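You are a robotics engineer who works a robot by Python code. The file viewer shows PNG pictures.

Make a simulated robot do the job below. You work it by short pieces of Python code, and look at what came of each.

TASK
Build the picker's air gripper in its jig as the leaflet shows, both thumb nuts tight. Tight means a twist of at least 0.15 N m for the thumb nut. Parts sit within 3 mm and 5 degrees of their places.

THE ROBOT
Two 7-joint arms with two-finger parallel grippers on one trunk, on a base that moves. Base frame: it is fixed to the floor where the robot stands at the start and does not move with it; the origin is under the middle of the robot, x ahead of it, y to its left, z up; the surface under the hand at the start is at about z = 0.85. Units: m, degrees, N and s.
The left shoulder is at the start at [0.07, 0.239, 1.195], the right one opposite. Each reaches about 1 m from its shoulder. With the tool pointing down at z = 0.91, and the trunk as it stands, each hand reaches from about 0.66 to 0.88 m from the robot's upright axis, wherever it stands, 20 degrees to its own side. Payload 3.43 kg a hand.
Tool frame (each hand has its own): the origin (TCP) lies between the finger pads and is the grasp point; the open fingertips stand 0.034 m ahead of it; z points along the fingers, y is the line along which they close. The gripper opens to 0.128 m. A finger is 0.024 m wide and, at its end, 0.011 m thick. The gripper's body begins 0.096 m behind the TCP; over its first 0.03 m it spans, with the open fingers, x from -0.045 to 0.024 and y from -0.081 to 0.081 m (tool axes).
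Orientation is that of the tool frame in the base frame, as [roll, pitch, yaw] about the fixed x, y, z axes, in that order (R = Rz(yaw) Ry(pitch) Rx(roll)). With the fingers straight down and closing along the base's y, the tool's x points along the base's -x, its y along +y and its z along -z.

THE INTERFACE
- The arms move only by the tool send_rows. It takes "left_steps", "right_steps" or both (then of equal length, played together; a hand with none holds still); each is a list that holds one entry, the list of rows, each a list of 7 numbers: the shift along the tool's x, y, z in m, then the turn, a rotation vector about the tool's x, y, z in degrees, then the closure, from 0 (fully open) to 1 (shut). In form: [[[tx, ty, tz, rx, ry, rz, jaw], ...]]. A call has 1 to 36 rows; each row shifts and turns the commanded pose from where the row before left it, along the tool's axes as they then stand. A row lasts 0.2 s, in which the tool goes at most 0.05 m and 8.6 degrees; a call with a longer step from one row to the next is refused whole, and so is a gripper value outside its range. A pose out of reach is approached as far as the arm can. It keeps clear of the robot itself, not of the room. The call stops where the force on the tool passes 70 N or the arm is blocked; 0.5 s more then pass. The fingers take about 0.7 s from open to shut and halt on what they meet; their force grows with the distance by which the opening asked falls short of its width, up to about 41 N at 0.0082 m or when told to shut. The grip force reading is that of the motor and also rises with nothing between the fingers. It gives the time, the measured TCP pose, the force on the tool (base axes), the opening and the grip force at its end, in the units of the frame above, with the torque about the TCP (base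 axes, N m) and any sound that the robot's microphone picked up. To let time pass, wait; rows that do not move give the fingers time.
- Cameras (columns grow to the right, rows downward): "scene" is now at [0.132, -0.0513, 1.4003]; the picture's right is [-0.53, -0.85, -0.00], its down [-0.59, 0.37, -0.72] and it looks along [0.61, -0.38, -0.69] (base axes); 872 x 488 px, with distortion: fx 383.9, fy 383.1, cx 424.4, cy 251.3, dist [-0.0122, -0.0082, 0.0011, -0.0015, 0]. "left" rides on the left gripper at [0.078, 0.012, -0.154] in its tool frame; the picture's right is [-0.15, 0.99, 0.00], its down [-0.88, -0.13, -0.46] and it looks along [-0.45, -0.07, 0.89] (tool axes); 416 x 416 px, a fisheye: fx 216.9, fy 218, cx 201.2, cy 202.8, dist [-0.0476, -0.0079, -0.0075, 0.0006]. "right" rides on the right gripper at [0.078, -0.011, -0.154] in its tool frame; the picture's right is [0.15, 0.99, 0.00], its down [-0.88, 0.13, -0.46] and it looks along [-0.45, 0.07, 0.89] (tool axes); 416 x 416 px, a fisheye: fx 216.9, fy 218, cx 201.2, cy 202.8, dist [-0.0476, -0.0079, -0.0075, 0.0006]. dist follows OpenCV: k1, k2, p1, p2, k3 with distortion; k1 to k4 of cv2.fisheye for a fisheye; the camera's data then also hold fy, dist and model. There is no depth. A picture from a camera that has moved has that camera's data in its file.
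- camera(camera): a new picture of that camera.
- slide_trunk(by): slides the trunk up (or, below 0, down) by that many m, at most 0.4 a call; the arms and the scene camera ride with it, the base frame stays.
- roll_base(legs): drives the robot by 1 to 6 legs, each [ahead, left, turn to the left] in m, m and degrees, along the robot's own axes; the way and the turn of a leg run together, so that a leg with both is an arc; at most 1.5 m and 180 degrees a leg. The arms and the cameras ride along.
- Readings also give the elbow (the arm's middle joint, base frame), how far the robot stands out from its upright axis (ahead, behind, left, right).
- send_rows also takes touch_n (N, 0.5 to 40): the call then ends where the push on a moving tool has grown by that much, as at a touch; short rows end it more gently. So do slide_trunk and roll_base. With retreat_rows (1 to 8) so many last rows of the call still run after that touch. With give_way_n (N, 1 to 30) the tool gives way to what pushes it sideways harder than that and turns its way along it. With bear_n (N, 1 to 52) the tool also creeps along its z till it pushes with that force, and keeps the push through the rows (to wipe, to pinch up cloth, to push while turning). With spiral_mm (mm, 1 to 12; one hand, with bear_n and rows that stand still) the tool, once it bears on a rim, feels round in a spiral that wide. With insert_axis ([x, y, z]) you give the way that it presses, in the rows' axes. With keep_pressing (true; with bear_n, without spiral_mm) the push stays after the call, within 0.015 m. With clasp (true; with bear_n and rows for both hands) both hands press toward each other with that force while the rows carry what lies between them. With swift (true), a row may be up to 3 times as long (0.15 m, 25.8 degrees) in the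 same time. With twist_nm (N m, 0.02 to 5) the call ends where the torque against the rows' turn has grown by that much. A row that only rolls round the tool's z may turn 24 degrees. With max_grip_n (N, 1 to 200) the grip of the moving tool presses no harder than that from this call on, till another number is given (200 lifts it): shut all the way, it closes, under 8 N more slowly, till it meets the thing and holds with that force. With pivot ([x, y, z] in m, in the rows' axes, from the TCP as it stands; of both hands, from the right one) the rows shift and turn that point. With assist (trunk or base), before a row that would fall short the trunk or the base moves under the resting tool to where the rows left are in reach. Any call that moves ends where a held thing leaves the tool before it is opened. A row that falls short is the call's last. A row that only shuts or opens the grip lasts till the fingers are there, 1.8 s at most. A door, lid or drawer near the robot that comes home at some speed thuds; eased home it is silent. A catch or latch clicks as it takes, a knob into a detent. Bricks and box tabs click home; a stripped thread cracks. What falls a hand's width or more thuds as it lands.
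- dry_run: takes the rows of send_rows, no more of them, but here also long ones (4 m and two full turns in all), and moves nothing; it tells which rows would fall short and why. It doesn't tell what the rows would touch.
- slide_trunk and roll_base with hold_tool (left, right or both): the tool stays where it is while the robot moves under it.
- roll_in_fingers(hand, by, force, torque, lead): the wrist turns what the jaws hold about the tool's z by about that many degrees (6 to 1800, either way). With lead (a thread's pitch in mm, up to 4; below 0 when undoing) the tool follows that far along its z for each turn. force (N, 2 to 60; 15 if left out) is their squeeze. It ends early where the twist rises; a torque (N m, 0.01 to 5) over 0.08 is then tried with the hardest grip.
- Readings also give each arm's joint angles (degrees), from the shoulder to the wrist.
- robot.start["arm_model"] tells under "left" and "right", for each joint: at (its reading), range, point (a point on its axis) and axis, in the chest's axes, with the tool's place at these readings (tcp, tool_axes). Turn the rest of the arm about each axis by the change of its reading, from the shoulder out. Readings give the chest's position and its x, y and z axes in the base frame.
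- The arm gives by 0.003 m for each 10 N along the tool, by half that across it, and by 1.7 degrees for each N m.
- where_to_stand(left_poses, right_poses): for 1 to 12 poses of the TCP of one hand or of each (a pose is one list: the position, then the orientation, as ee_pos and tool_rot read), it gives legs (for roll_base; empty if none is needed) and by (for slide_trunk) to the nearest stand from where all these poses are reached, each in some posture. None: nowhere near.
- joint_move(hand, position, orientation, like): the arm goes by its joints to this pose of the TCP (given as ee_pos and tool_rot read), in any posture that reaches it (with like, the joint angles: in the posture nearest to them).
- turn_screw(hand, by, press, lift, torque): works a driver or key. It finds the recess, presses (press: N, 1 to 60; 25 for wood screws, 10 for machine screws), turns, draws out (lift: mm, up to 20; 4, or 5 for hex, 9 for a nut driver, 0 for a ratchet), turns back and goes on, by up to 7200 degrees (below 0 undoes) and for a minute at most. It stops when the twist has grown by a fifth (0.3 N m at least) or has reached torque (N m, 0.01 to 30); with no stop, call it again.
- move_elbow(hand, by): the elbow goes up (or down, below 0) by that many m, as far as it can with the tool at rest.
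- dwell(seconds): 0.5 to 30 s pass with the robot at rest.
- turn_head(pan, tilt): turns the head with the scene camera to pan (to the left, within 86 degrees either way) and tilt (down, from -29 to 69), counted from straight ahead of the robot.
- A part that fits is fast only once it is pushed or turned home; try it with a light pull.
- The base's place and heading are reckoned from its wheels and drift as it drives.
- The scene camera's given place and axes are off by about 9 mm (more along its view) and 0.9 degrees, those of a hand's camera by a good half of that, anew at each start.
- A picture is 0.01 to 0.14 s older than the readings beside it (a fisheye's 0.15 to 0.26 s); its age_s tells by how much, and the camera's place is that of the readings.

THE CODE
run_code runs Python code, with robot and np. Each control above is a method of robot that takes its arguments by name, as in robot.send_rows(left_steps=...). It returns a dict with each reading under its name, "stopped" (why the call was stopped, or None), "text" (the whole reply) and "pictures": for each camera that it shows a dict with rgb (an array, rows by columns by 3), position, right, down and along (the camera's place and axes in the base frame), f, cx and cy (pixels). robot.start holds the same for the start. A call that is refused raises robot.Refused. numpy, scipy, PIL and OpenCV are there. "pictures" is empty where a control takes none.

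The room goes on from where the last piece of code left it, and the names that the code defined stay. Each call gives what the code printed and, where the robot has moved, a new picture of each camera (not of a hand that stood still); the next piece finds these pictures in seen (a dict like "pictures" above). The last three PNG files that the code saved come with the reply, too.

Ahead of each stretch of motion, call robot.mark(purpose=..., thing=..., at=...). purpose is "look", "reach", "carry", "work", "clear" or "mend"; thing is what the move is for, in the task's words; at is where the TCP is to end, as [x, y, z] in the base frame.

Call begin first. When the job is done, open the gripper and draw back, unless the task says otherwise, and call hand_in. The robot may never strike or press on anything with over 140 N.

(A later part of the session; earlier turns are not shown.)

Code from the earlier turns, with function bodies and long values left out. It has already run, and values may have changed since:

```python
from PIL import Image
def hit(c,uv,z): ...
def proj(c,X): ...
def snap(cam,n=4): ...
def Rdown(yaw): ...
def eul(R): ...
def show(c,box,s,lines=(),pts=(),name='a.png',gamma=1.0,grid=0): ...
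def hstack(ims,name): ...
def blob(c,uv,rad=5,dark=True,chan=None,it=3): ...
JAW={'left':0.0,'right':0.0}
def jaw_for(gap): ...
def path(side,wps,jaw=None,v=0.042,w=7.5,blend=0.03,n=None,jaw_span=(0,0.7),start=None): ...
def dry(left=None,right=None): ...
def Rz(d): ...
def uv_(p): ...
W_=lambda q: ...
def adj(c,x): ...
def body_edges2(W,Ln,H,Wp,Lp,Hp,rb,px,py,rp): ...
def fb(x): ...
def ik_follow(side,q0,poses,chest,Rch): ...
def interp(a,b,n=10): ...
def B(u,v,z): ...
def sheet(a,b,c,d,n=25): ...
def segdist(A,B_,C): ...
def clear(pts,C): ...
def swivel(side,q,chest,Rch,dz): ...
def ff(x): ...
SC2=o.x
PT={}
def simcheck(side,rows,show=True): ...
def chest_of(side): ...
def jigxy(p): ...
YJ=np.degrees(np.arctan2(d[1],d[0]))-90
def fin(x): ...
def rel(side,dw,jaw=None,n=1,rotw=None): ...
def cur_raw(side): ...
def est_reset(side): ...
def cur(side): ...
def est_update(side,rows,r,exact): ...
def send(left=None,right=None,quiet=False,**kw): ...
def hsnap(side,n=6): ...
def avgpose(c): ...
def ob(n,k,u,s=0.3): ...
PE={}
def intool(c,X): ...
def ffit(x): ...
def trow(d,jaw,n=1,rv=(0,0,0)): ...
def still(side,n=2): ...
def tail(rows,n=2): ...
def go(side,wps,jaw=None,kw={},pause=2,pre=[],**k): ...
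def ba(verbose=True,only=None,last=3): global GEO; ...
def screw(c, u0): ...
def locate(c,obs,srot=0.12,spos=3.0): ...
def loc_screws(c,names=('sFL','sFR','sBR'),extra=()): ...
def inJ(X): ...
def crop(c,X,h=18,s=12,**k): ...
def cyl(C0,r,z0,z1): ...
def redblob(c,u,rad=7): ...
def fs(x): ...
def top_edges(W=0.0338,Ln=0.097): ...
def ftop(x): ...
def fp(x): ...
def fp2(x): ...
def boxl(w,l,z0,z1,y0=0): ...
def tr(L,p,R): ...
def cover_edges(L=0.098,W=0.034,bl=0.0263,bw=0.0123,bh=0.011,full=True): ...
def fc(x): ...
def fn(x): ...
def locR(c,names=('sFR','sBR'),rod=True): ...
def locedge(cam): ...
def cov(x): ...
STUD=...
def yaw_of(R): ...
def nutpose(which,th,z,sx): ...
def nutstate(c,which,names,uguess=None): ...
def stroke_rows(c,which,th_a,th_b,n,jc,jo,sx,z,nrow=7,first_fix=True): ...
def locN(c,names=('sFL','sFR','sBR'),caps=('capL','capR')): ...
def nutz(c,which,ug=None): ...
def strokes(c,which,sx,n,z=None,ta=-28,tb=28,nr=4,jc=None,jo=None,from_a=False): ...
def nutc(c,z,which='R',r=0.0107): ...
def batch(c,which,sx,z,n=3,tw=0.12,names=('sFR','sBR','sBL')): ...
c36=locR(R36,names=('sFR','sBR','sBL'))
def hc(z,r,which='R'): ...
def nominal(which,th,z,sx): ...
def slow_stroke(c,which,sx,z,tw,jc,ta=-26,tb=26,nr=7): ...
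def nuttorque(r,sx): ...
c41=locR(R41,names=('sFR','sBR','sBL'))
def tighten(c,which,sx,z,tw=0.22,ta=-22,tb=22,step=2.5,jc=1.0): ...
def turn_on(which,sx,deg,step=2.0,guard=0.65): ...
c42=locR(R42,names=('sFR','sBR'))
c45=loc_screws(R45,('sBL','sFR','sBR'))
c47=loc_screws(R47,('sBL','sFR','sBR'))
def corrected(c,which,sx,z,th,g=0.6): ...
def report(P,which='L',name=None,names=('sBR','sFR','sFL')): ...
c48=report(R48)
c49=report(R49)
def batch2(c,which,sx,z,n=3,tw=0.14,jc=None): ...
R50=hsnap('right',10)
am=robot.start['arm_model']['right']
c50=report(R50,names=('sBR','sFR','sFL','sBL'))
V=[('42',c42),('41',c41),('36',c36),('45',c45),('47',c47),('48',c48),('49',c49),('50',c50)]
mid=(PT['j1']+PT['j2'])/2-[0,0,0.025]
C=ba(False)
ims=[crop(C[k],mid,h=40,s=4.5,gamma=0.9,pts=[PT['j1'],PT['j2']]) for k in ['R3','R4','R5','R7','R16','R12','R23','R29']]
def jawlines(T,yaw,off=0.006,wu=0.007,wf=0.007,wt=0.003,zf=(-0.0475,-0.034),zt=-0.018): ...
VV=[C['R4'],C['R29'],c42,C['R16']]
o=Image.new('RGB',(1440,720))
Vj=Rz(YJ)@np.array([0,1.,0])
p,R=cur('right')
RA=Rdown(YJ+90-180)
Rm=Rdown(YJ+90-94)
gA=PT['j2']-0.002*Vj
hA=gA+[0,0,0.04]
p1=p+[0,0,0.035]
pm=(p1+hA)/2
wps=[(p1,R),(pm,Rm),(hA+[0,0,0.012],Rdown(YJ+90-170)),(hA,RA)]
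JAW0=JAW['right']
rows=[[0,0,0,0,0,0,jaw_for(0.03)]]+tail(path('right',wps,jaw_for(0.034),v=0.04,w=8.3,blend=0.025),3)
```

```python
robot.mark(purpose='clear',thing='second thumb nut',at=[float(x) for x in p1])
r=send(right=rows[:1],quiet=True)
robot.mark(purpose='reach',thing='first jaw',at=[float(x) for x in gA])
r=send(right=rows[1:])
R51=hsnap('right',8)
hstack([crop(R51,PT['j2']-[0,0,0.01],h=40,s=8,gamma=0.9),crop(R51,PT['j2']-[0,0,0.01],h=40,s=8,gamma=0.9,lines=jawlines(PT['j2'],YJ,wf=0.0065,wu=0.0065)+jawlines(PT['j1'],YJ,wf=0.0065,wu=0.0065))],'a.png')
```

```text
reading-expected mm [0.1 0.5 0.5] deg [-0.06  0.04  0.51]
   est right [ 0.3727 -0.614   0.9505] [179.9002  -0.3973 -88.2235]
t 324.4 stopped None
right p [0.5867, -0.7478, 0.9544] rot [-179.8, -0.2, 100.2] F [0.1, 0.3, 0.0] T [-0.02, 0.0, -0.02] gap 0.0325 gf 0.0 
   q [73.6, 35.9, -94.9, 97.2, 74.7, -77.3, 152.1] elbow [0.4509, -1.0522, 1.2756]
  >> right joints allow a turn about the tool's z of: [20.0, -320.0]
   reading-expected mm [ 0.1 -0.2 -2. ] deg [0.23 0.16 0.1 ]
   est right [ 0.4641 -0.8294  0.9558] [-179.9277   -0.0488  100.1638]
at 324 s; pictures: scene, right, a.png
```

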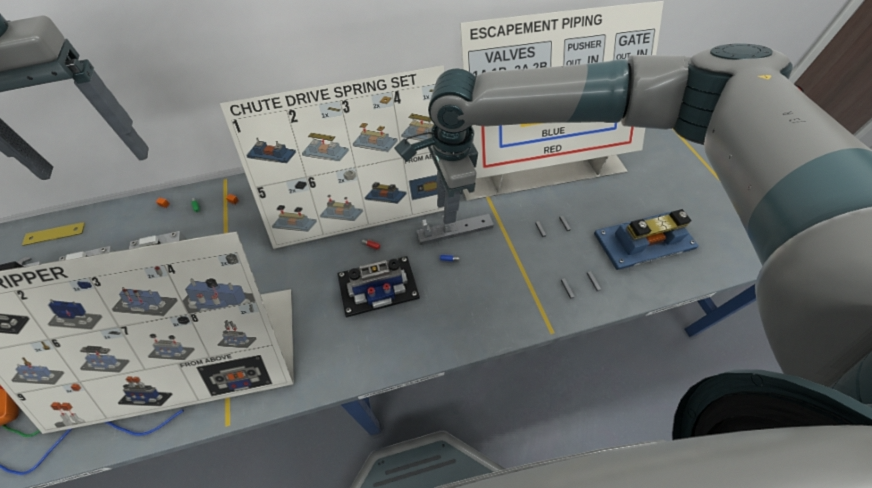

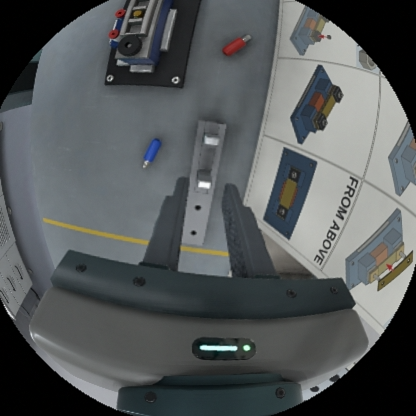

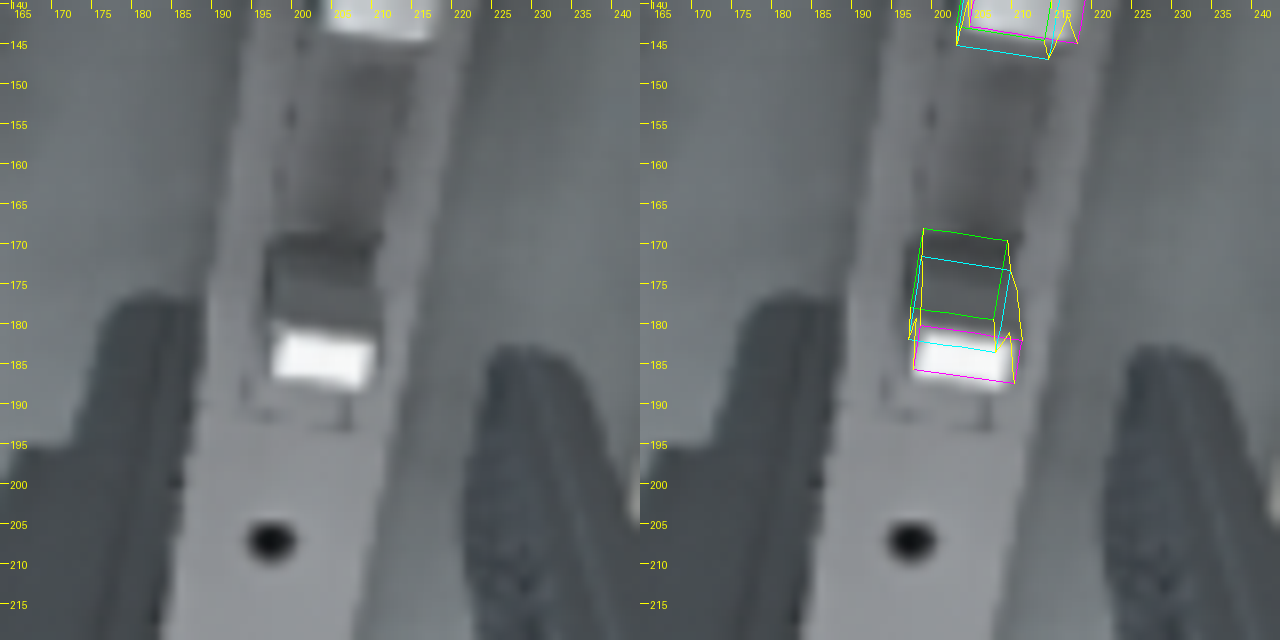

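```python
ut=blob(R51,(203.9,184.3),9,False);Xt=hit(R51,ut,0.9074);A=intool(R51,Xt);print(ut,A)
d=A-np.array([0.002,0,0.034-0.025]);print(d)
p,R=cur('right')
rows=path('right',[(p+R@(d*[1,1,0.3]),RA),(p+R@d,RA)],jaw_for(0.022),v=0.016,jaw_span=(0.3,1.0))
rows+=trow([0,0,0],jaw_for(0.022),1)+trow([0,0,0],jaw_for(0.008),3)
r=send(right=rows)
R52=hsnap('right',8)
T52=Xt
hstack([crop(R52,Xt-[0,0,0.015],h=35,s=9,gamma=0.8),crop(R52,Xt-[0,0,0.015],h=35,s=9,gamma=0.8,lines=jawlines(Xt,YJ,wf=0.0065,wu=0.0065))],'a.png')
```

```text
[203.889  184.5579] [ 0.0007 -0.0015  0.0484]
[-0.0013 -0.0015  0.0394]
t 327.0 stopped None
right p [0.5858, -0.751, 0.9158] rot [-179.9, -0.1, 99.7] F [0.0, 0.0, 0.0] T [-0.02, 0.01, -0.02] gap 0.013 gf 26.8 
   q [70.1, 35.0, -95.5, 94.3, 71.8, -74.7, 151.6] elbow [0.4472, -1.0493, 1.2547]
  >> right joints allow a turn about the tool's z of: [20.0, -320.0]
   reading-expected mm [ 0.1 -1.3 -0.9] deg [ 0.11  0.1  -0.16]
   est right [ 0.4626 -0.8311  0.9162] [-179.974    -0.0269   99.8389]
at 327 s; pictures: scene, right, a.png
```

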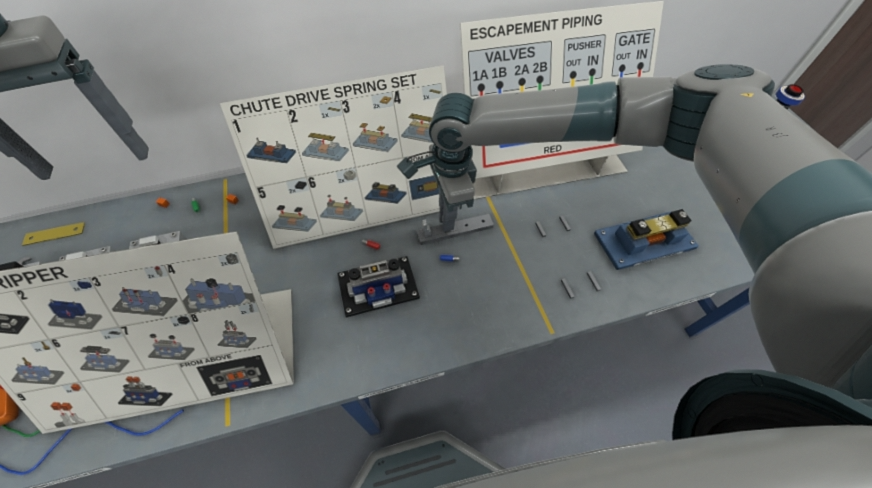

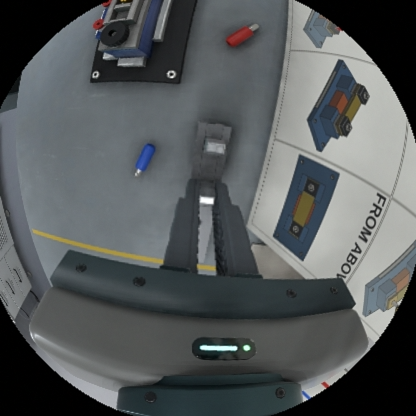

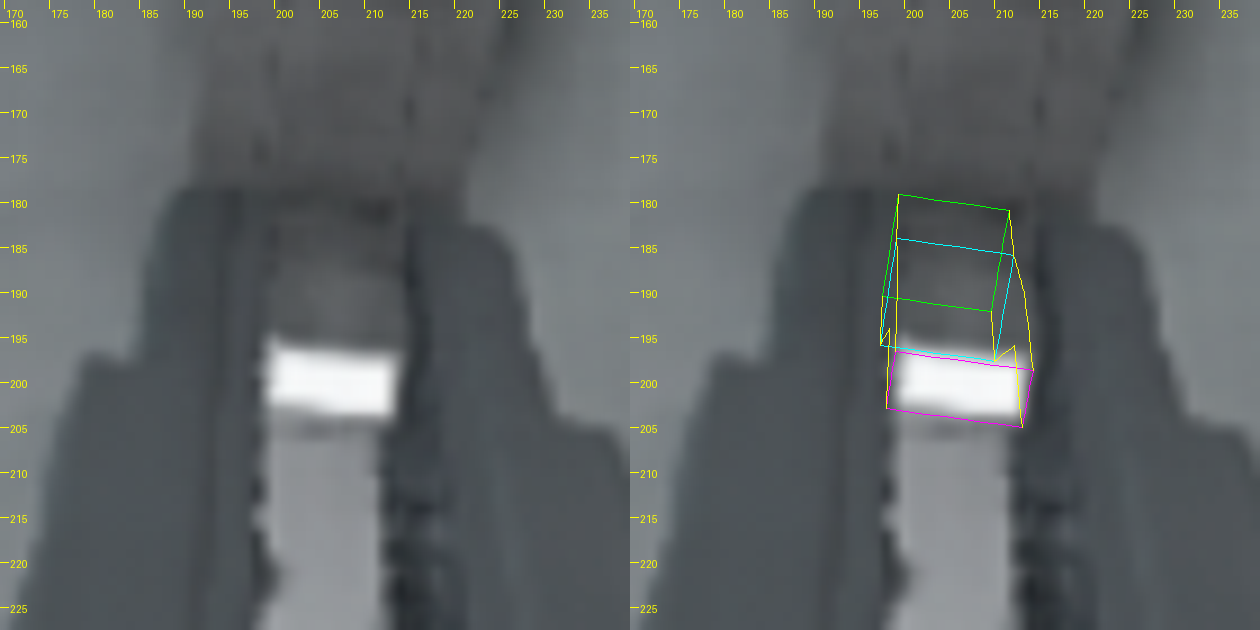

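```python
C0=(STUD['R']+STUD['L'])/2;print(uv_(C0))
def rectl(Cc,hu,hv,z,yaw=None):
    Rr=Rz(YJ if yaw is None else yaw);return [np.r_[Cc[:2],z]+Rr@np.array([a*hu,b*hv,0]) for a,b in((-1,-1),(1,-1),(1,1),(-1,1),(-1,-1))]
def bossl(C0,z=0.9225,pv=0.017,hu=0.0075,hv=0.007):
    return [rectl(C0,0.0129,0.026,z),(rectl(C0+pv*Vj,hu,hv,z),(0,255,0)),(rectl(C0-pv*Vj,hu,hv,z),(0,255,0))]
o=Image.new('RGB',(1500,1000))
for i,cc in enumerate([c50,c48,c45]):
    o.paste(crop(cc,np.r_[C0[:2],0.9225],h=35,s=7.1,gamma=0.9),(500*i,0))
    o.paste(crop(cc,np.r_[C0[:2],0.9225],h=35,s=7.1,gamma=0.9,lines=bossl(C0)),(500*i,500))
o.save('a.png')
```

```text
[ 0.3719 -0.6602  0.919 ]
at 327 s; pictures: a.png
```

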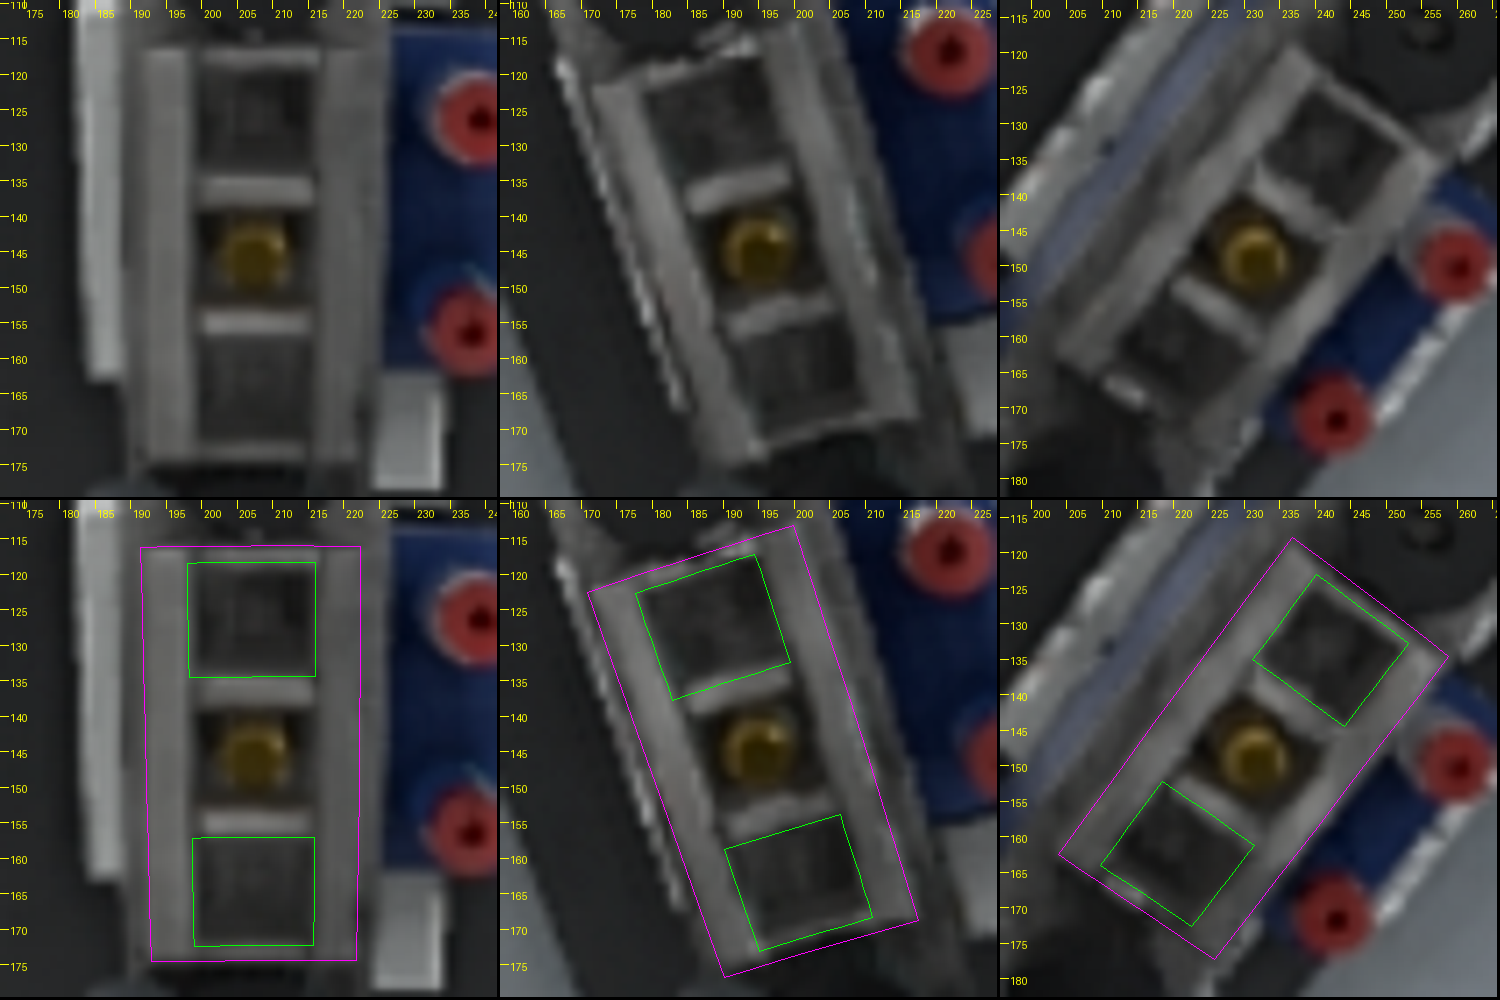

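```python
ut=blob(R52,(206.3,200.1),10,False);TA=intool(R52,hit(R52,ut,0.9074));print('tip in tool',TA)
POC={'L':np.r_[(C0+0.0168*Vj)[:2],0.9225],'R':np.r_[(C0-0.0168*Vj)[:2],0.9225]}
R0_=Rdown(YJ+90);FA=np.array([TA[0]-0.006,0,0.065])
hv=POC['L']+[0,0,0.008]-R0_@FA
p,R=cur('right')
robot.mark(purpose='carry',thing='first jaw',at=[float(x) for x in hv-[0,0,0.02]])
pu=p.copy();pu[2]=1.0;pm=(pu+hv)/2;pm[2]=1.012
wps=[(p+[0,0,0.03],R),(pu,Rdown(YJ+90-150)),(pm,Rdown(YJ+90-80)),(hv+[0,0,0.012],Rdown(YJ+90-10)),(hv,R0_)]
rows=tail(path('right',wps,None,v=0.035,w=8.3,blend=0.015),4);print(len(rows));simcheck('right',rows)
t=dry(right=rows);assert 'every row is in reach' in t,t
r=send(right=rows)
R53=hsnap('right',10)
c53=loc_screws(R53,('sBR','sFR'),extra=[(PT[n],blob(R53,proj(R53,PT[n]),8,False,(1,-.5,-.5)),.6) for n in('capR',)])
show(c53,(150,110,270,230),8,name='a.png',gamma=0.8,grid=10,pts=[PT[n] for n in('sFL','sFR','sBL','sBR','capL','capR','rod')],lines=bossl(C0,pv=0.0168,hu=0.0072));
```

```text
tip in tool [ 0.0029 -0.0001  0.0088]
29
right rows 29 link axes to leaflet 0.172 chute 0.182 end elbow [ 0.354  -0.9722  1.3211] q [  83.   16. -105.  107.   79.  -76.    2.]
t 332.9 stopped None
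right p [0.4667, -0.5821, 0.9958] rot [-179.7, 0.3, -79.9] F [-0.8, 0.5, -0.3] T [-0.01, 0.01, 0.0] gap 0.0132 gf 26.9 
   q [83.7, 16.4, -105.2, 107.8, 78.1, -75.5, 2.5] elbow [0.4986, -0.9091, 1.3237]
  >> right joints allow a turn about the tool's z of: [180.0, -170.0]
   reading-expected mm [-0.3 -0.2  0.1] deg [ 0.26 -0.34  0.2 ]
   est right [ 0.3716 -0.6466  0.9955] [-179.9148    0.0638  -80.0708]
   locate: shift [ 0.9 -0.5  0.9] rot [-0.   -0.01  0.01] res [[-0.0, 0.0], [-0.0, -0.0], [0.4, 0.1]]
at 333 s; pictures: scene, right, a.png
```

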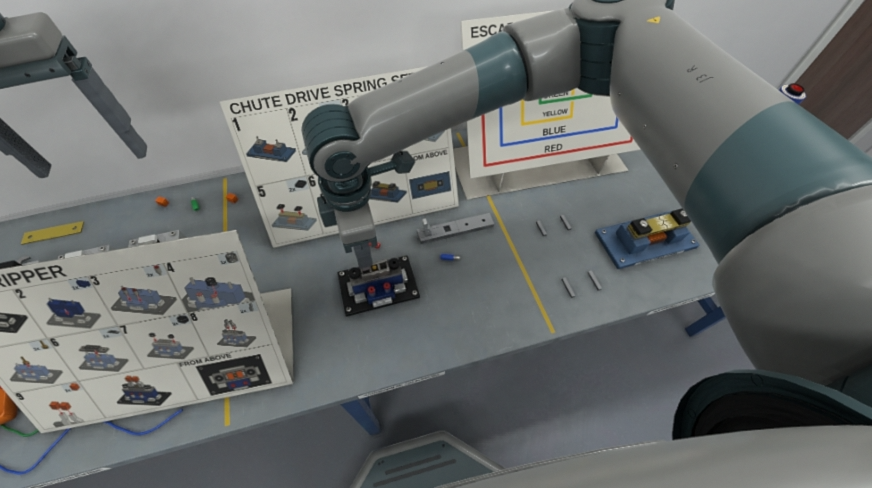

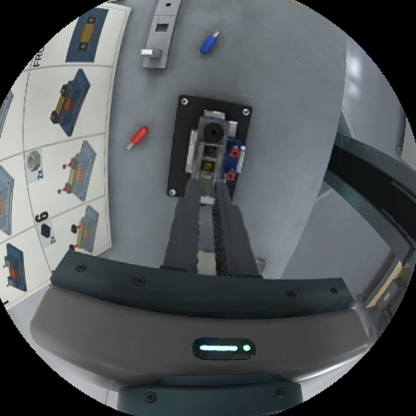

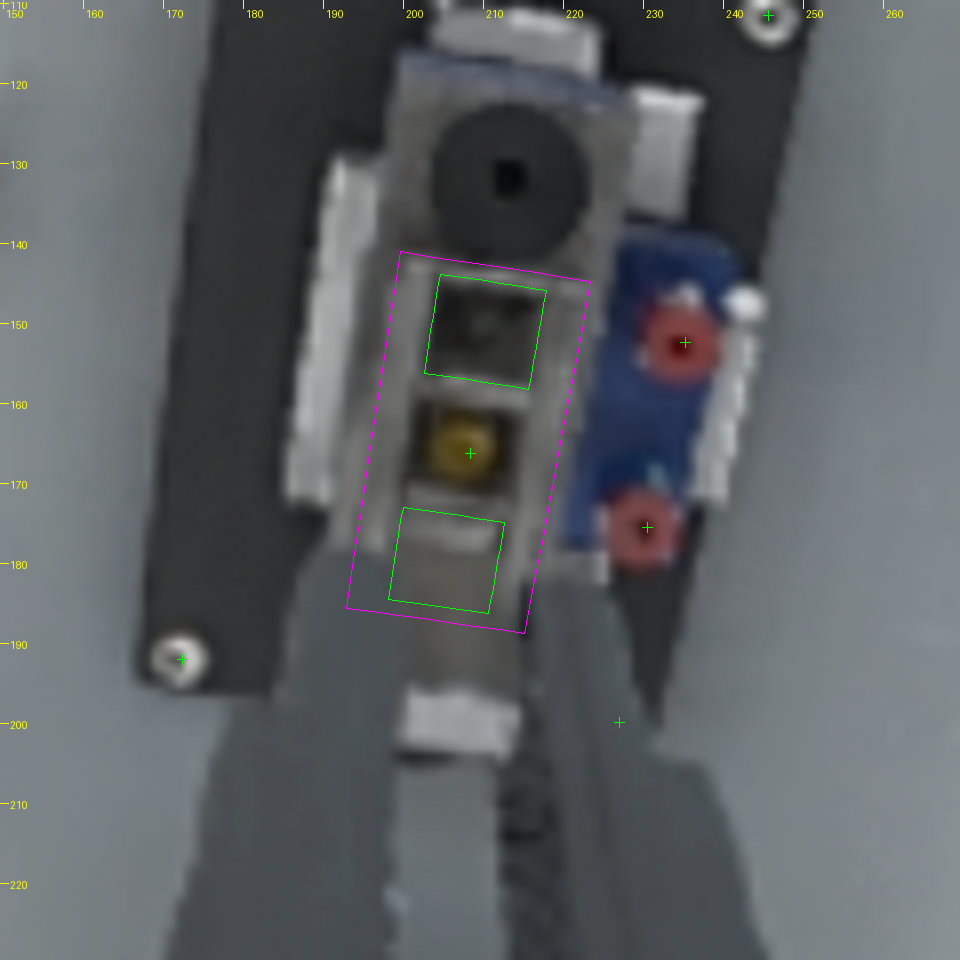

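```python
c53=loc_screws(R53,('sBR','sFR','sBL'))
print('pocket in tool',intool(c53,POC['L']),'yaw',yaw_of(c53['tR'])-YJ-90,eul(c53['tR']))
TW=lambda c,a:c['tp']+c['tR']@np.array(a)
for z in(0.06,0.065,0.07):print(z,np.round(proj(c53,TW(c53,[FA[0]+0.0068,0,z])),1))
F2=np.r_[(PT['j2']-0.006*Vj)[:2],0.860]
hstack([crop(c53,F2,h=16,s=15,gamma=0.9),crop(c53,F2,h=16,s=15,gamma=0.9,lines=[rectl(F2,0.007,0.007,0.860)]),show(c53,(190,160,222,192),15,name=None,gamma=0.9,grid=5)],'a.png')
Sx=adj(snap('scene',12),SC2+PE['S4']);crop(Sx,POC['L']+[0,0,0.01],h=22,s=16,gamma=0.8).save('b.png')
```

```text
locate: shift [ 0.8 -0.4  0.4] rot [-0.   -0.01  0.07] res [[-0.1, -0.0], [-0.0, -0.0], [0.2, 0.1]]
pocket in tool [-0.0035  0.0008  0.0734] yaw 0.11849434450466845 [-179.9095    0.0623  -80.0036]
0.06 [205.6 178. ]
0.065 [205.6 176.3]
0.07 [205.5 174.8]
at 333 s; pictures: a.png, b.png
```

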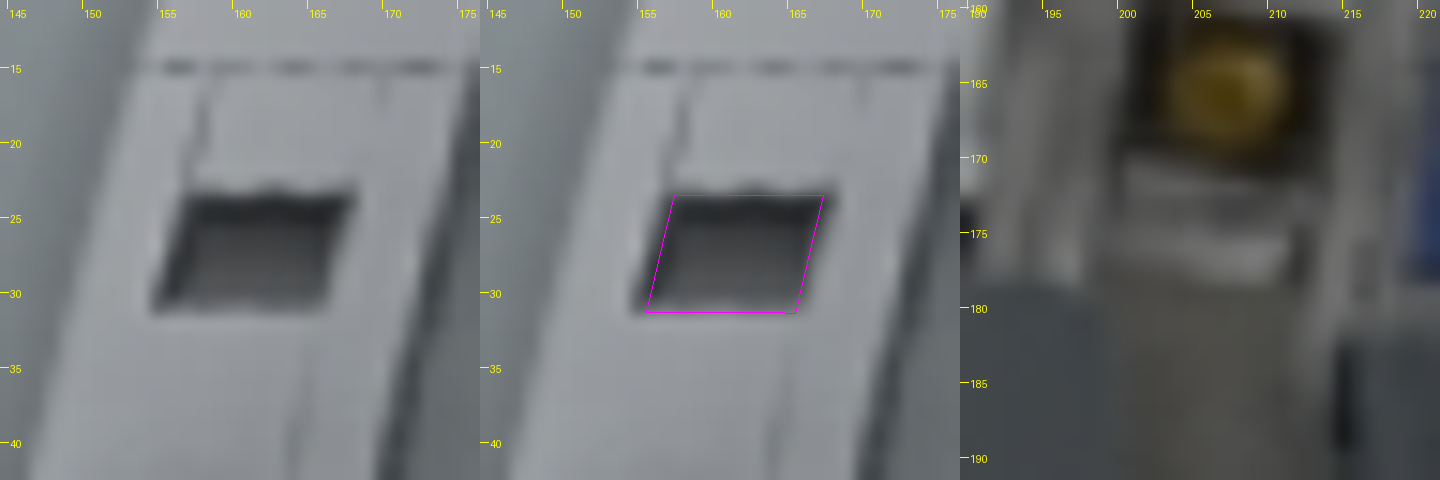

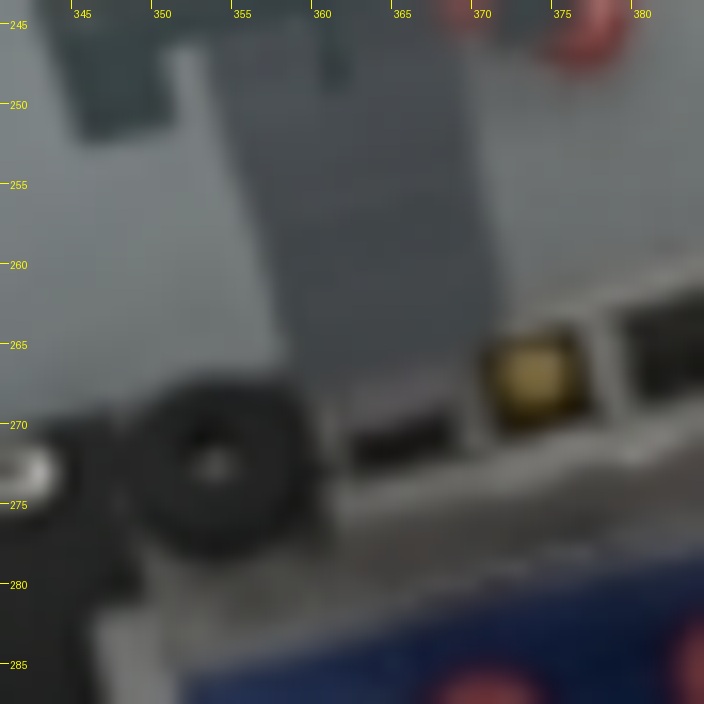

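```python
j=JAW['right']
rows=trow([-0.0003,0.0007,0.003],j,1)+trow([0,0,0.022],j,8)
r=send(right=rows,touch_n=5)
R54=hsnap('right',8);c54=loc_screws(R54,('sBR','sFR','sBL'))
print('pocket in tool',intool(c54,POC['L']))
hstack([show(c53,(185,160,230,210),12,name=None,gamma=0.8,grid=5),show(c54,(185,160,230,210),12,name=None,gamma=0.8,grid=5)],'a.png')
```

```text
t 335.4 stopped stopped in row 9 (right hand): the force on the tool changed by as much as was asked; the commanded pose now lies on the row's line, as far along as the tool got
right p [0.4659, -0.581, 0.9747] rot [-179.9, 0.4, -80.1] F [0.8, 2.2, 0.1] T [0.14, 0.01, -0.03] gap 0.0132 gf 27.1 
   q [81.7, 16.1, -106.0, 106.4, 76.4, -74.5, 2.0] elbow [0.4964, -0.9089, 1.3094]
  >> right joints allow a turn about the tool's z of: [190.0, -170.0]
  >> stopped in row 9 (right hand): the force on the tool changed by as much as was asked; the commanded pose now lies on the row's line, as far along as the tool got
   est right [ 0.3705 -0.6459  0.9741] [-179.9197    0.3511  -80.0732]
   locate: shift [ 1.  -0.8  0.6] rot [ 0.   -0.01  0.  ] res [[0.0, -0.0], [-0.0, 0.0], [0.0, 0.0]]
pocket in tool [-0.0029 -0.0001  0.0522]
at 335 s; pictures: scene, right, a.png
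```

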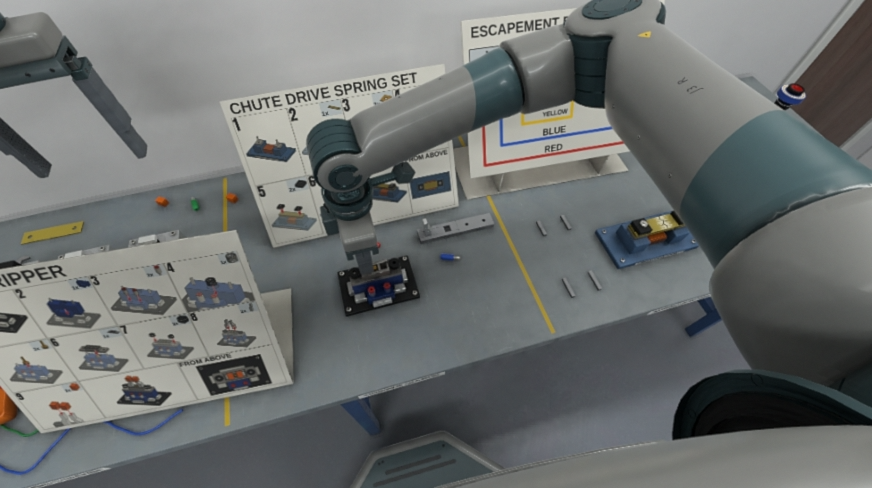

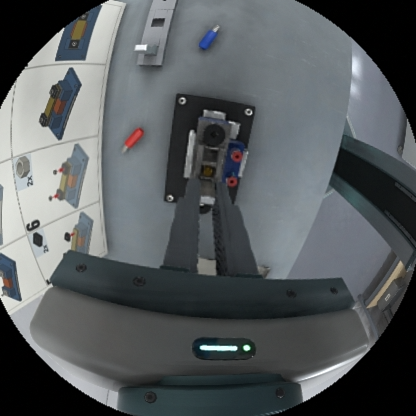

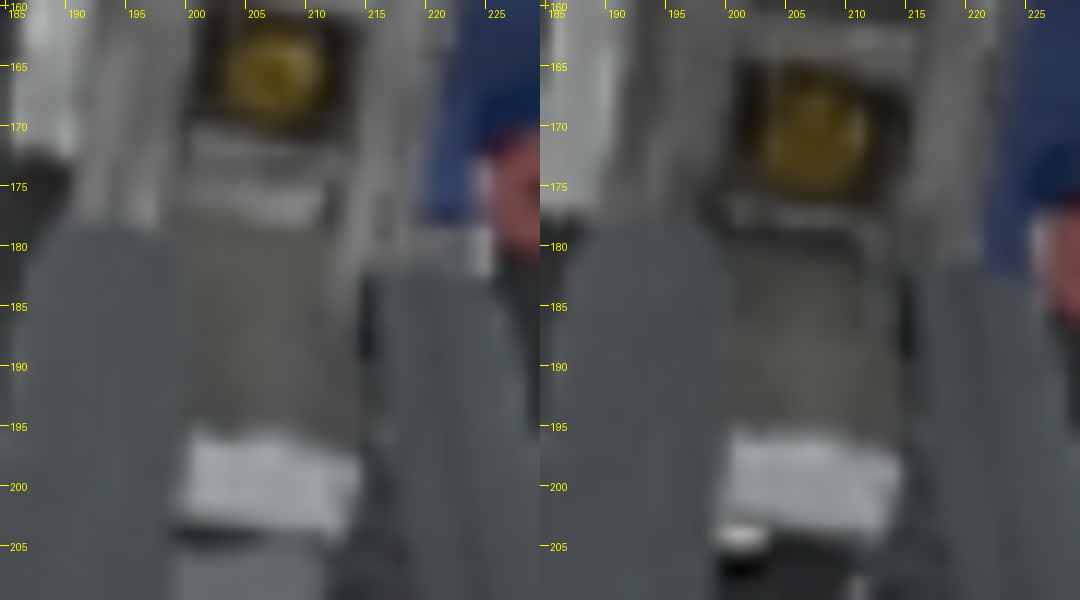

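```python
robot.mark(purpose='work',thing='first jaw',at=[float(x) for x in cur('right')[0]])
r=send(right=still('right',5),bear_n=15)
R55=hsnap('right',8);c55=loc_screws(R55,('sBR','sFR','sBL'))
print('pocket in tool',intool(c55,POC['L']),'tip px',blob(R55,(206.5,200),10,False),blob(R54,(206.5,200),10,False))
```

```text
t 336.5 stopped None
right p [0.4659, -0.5808, 0.9745] rot [-179.9, 0.3, -80.0] F [0.5, 0.4, 14.9] T [0.0, 0.05, -0.03] gap 0.0132 gf 26.9 
   q [81.6, 16.0, -106.0, 106.0, 76.4, -74.6, 1.8] elbow [0.4953, -0.9074, 1.3071]
  >> right joints allow a turn about the tool's z of: [190.0, -170.0]
   est right [ 0.3712 -0.6456  0.9743] [-179.8803    0.2545  -79.9686]
   locate: shift [ 0.4 -0.9  0.4] rot [ 0.   -0.   -0.04] res [[0.1, -0.0], [-0.0, 0.0], [-0.1, 0.0]]
pocket in tool [-0.0028 -0.      0.0522] tip px [206.5536 199.8896] [206.5919 199.8788]
at 337 s; pictures: scene
```

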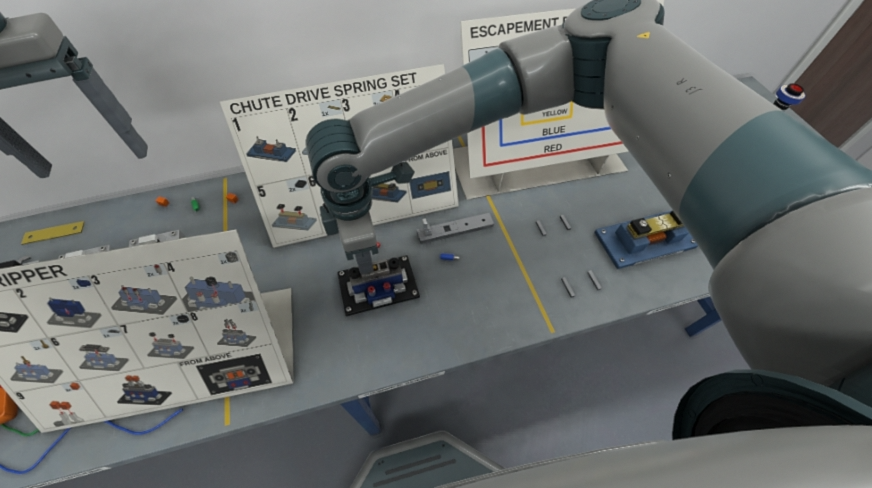

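```python
p,R=cur('right')
robot.mark(purpose='clear',thing='first jaw',at=[float(x) for x in p-0.04*Vj+[0,0,0.012]])
r=send(right=[[0,0,0,0,0,0,jaw_for(0.028)]],quiet=True);est_reset('right');p,R=cur('right');print(uv_(p))
gB=PT['j1']-0.003*Vj;gB[2]=PT['j1'][2]-0.025+0.034;hB=gB+[0,0,0.038]
robot.mark(purpose='reach',thing='second jaw',at=[float(x) for x in gB])
wps=[(p-0.05*Vj+[0,0,0.016],R0_),(hB+[0,0,0.018],R0_),(hB,R0_)]
r=go('right',wps,jaw=jaw_for(0.032),pause=3,v=0.036,blend=0.018)
R56=hsnap('right',8)
hstack([crop(R56,PT['j1']-[0,0,0.01],h=35,s=8,gamma=0.9),crop(R56,PT['j1']-[0,0,0.01],h=35,s=8,gamma=0.9,lines=jawlines(PT['j1'],YJ,wf=0.0068,wu=0.0065))],'a.png')
S10=adj(snap('scene',12),SC2+PE['S4']);TL=np.r_[(POC['L']-0.006*Vj)[:2],0.9659]
hstack([crop(S10,POC['L']+[0,0,0.02],h=28,s=10,gamma=0.8),crop(S10,POC['L']+[0,0,0.02],h=28,s=10,gamma=0.8,lines=jawlines(TL,YJ+180,zf=(-0.0434,-0.034)))],'b.png')
```

```text
reading-expected mm [-0.4 -0.1  0.2] deg [-0.18  0.17 -0.17]
   est right [ 0.371  -0.6456  0.9744] [-179.9663    0.1627  -80.056 ]
[ 0.3708 -0.6457  0.9745]
t 340.0 stopped None
right p [0.579, -0.7061, 0.9492] rot [-179.7, 0.0, -80.0] F [0.6, 0.6, 0.3] T [-0.03, -0.03, 0.0] gap 0.0311 gf 0.1 
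   q [81.2, 29.9, -107.0, 96.5, 78.9, -69.7, -21.5] elbow [0.4784, -1.0097, 1.3084]
  >> right joints allow a turn about the tool's z of: [200.0, -150.0]
   reading-expected mm [ 0.8 -0.8 -6.1] deg [-0.01 -0.28  0.14]
   est right [ 0.4632 -0.787   0.9486] [-179.7166   -0.0081  -79.9795]
at 340 s; pictures: scene, right, a.png, b.png
```

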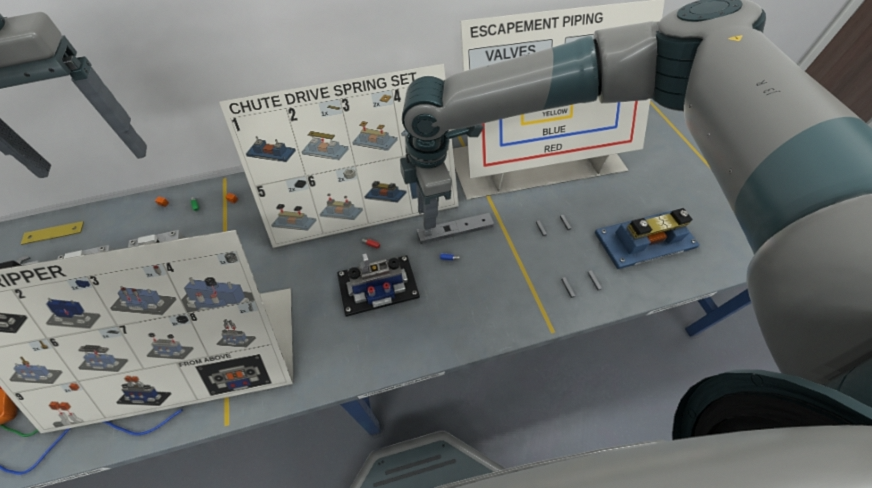

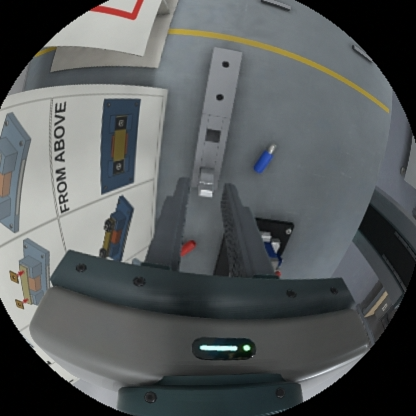

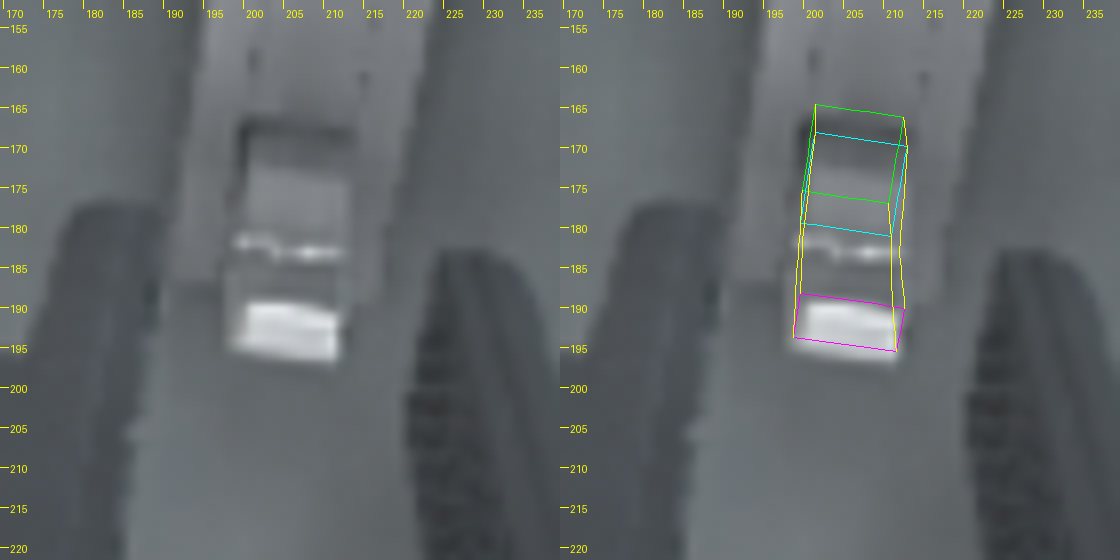

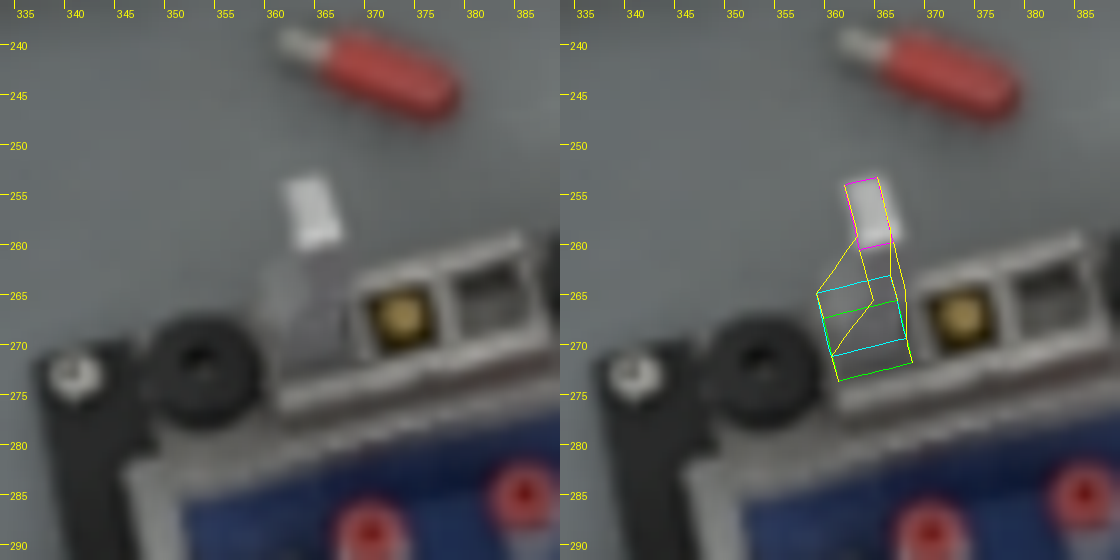

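```python
ut=blob(R56,(205.5,193),9,False);Xt=hit(R56,ut,0.9074);A=intool(R56,Xt);print(ut,A)
d=A-np.array([-0.003,0,0.034-0.025]);print(d)
p,R=cur('right')
rows=path('right',[(p+R@(d*[1,1,0.3]),R0_),(p+R@d,R0_)],jaw_for(0.022),v=0.016,jaw_span=(0.3,1.0))
rows+=trow([0,0,0],jaw_for(0.022),1)+trow([0,0,0],jaw_for(0.008),3)
r=send(right=rows)
R57=hsnap('right',8)
hstack([crop(R57,Xt-[0,0,0.015],h=35,s=9,gamma=0.8),crop(R57,Xt-[0,0,0.015],h=35,s=9,gamma=0.8,lines=jawlines(Xt,YJ,wf=0.0068,wu=0.0065))],'a.png')
```

```text
[205.7751 192.7519] [-0.0048  0.0012  0.0412]
[-0.0018  0.0012  0.0322]
t 341.9 stopped None
right p [0.5782, -0.7052, 0.9165] rot [179.8, -0.1, -80.0] F [0.3, -0.3, 0.0] T [-0.01, -0.01, -0.02] gap 0.0133 gf 26.2 
   q [78.2, 28.7, -107.4, 93.6, 77.2, -68.0, -22.3] elbow [0.4744, -1.0008, 1.2866]
  >> right joints allow a turn about the tool's z of: [200.0, -150.0]
   reading-expected mm [ 0.4 -0.4  0. ] deg [-0.15  0.2   0.17]
   est right [ 0.4623 -0.7855  0.9164] [179.8987  -0.0758 -80.0371]
at 342 s; pictures: scene, right, a.png
```

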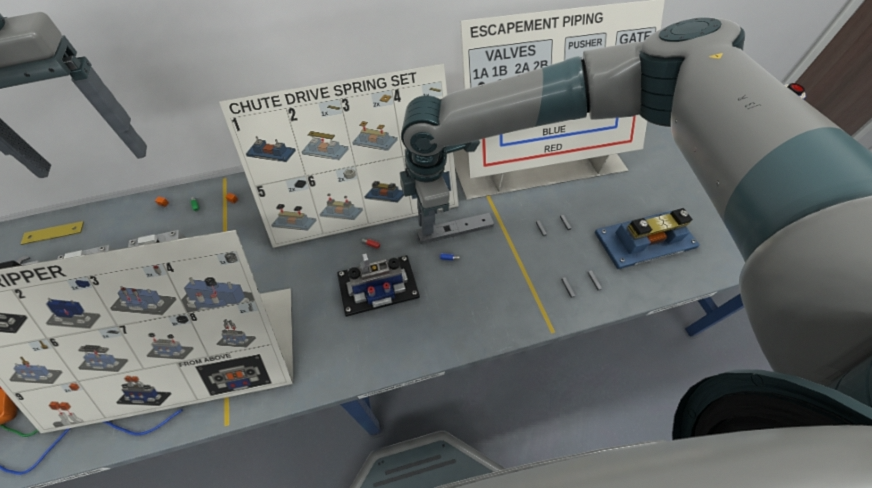

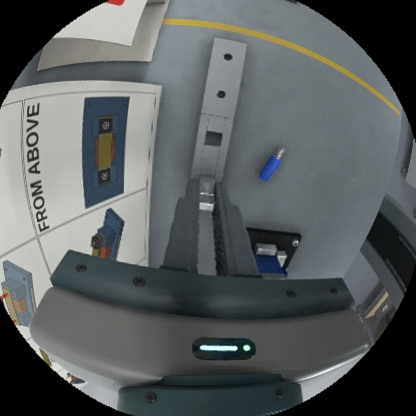

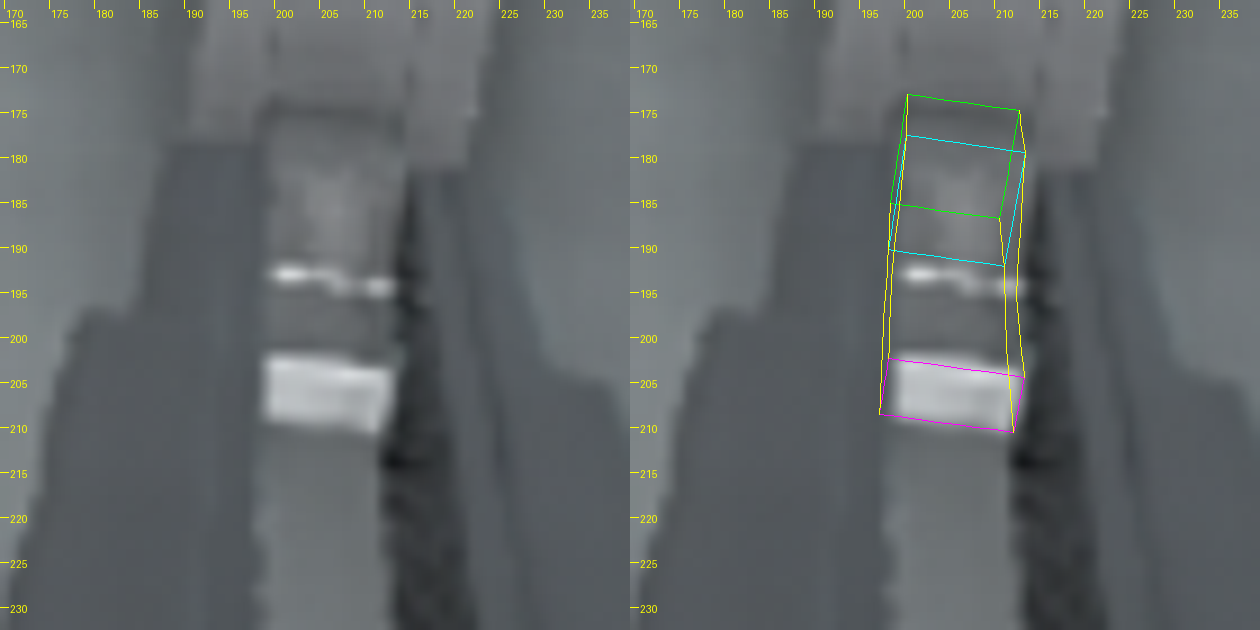

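```python
ut=blob(R57,(206,206),9,False);TB=intool(R57,hit(R57,ut,0.9074));print('tip in tool',TB)
FB=np.array([TB[0]+0.006,0,TB[2]+0.0562])
hv=POC['R']+[0,0,0.008]-R0_@FB
p,R=cur('right')
robot.mark(purpose='carry',thing='second jaw',at=[float(x) for x in hv-[0,0,0.021]])
pu=p.copy();pu[2]=1.008
wps=[(pu,R0_),(hv+[0,0,0.016]-0.003*Vj,R0_),(hv,R0_)]
r=go('right',wps,pause=4,v=0.034,blend=0.035)
R58=hsnap('right',10)
c58=loc_screws(R58,('sBR','sFR'),extra=[(PT[n],blob(R58,proj(R58,PT[n]),8,False,(1,-.5,-.5)),.6) for n in('capR',)])
print('pocket in tool',intool(c58,POC['R']),'foot',FB,'yaw',yaw_of(c58['tR'])-YJ-90)
show(c58,(150,125,270,245),8,name='a.png',gamma=0.8,grid=10,pts=[PT[n] for n in('sFL','sFR','sBL','sBR','capL','capR')],lines=bossl(C0,pv=0.0168,hu=0.0072));
```

```text
tip in tool [-0.0025  0.0002  0.009 ]
t 344.8 stopped None
right p [0.4712, -0.6068, 0.9961] rot [-179.8, 0.2, -80.0] F [-0.3, 1.7, 0.1] T [-0.01, -0.05, 0.02] gap 0.0133 gf 26.6 
   q [83.5, 19.9, -105.4, 109.7, 77.6, -75.5, 1.0] elbow [0.4972, -0.9359, 1.3242]
  >> right joints allow a turn about the tool's z of: [190.0, -170.0]
   reading-expected mm [-0.4  1.1  0.1] deg [ 0.15 -0.1   0.11]
   est right [ 0.372  -0.6732  0.9957] [-179.9653    0.0502  -80.0858]
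   locate: shift [ 0.1 -0.6  0.9] rot [-0.   -0.   -0.01] res [[0.0, -0.1], [-0.1, 0.0], [0.3, 0.3]]
pocket in tool [0.0033 0.     0.0742] foot [0.0035 0.     0.0652] yaw 0.029218874086140545
at 345 s; pictures: scene, right, a.png
```

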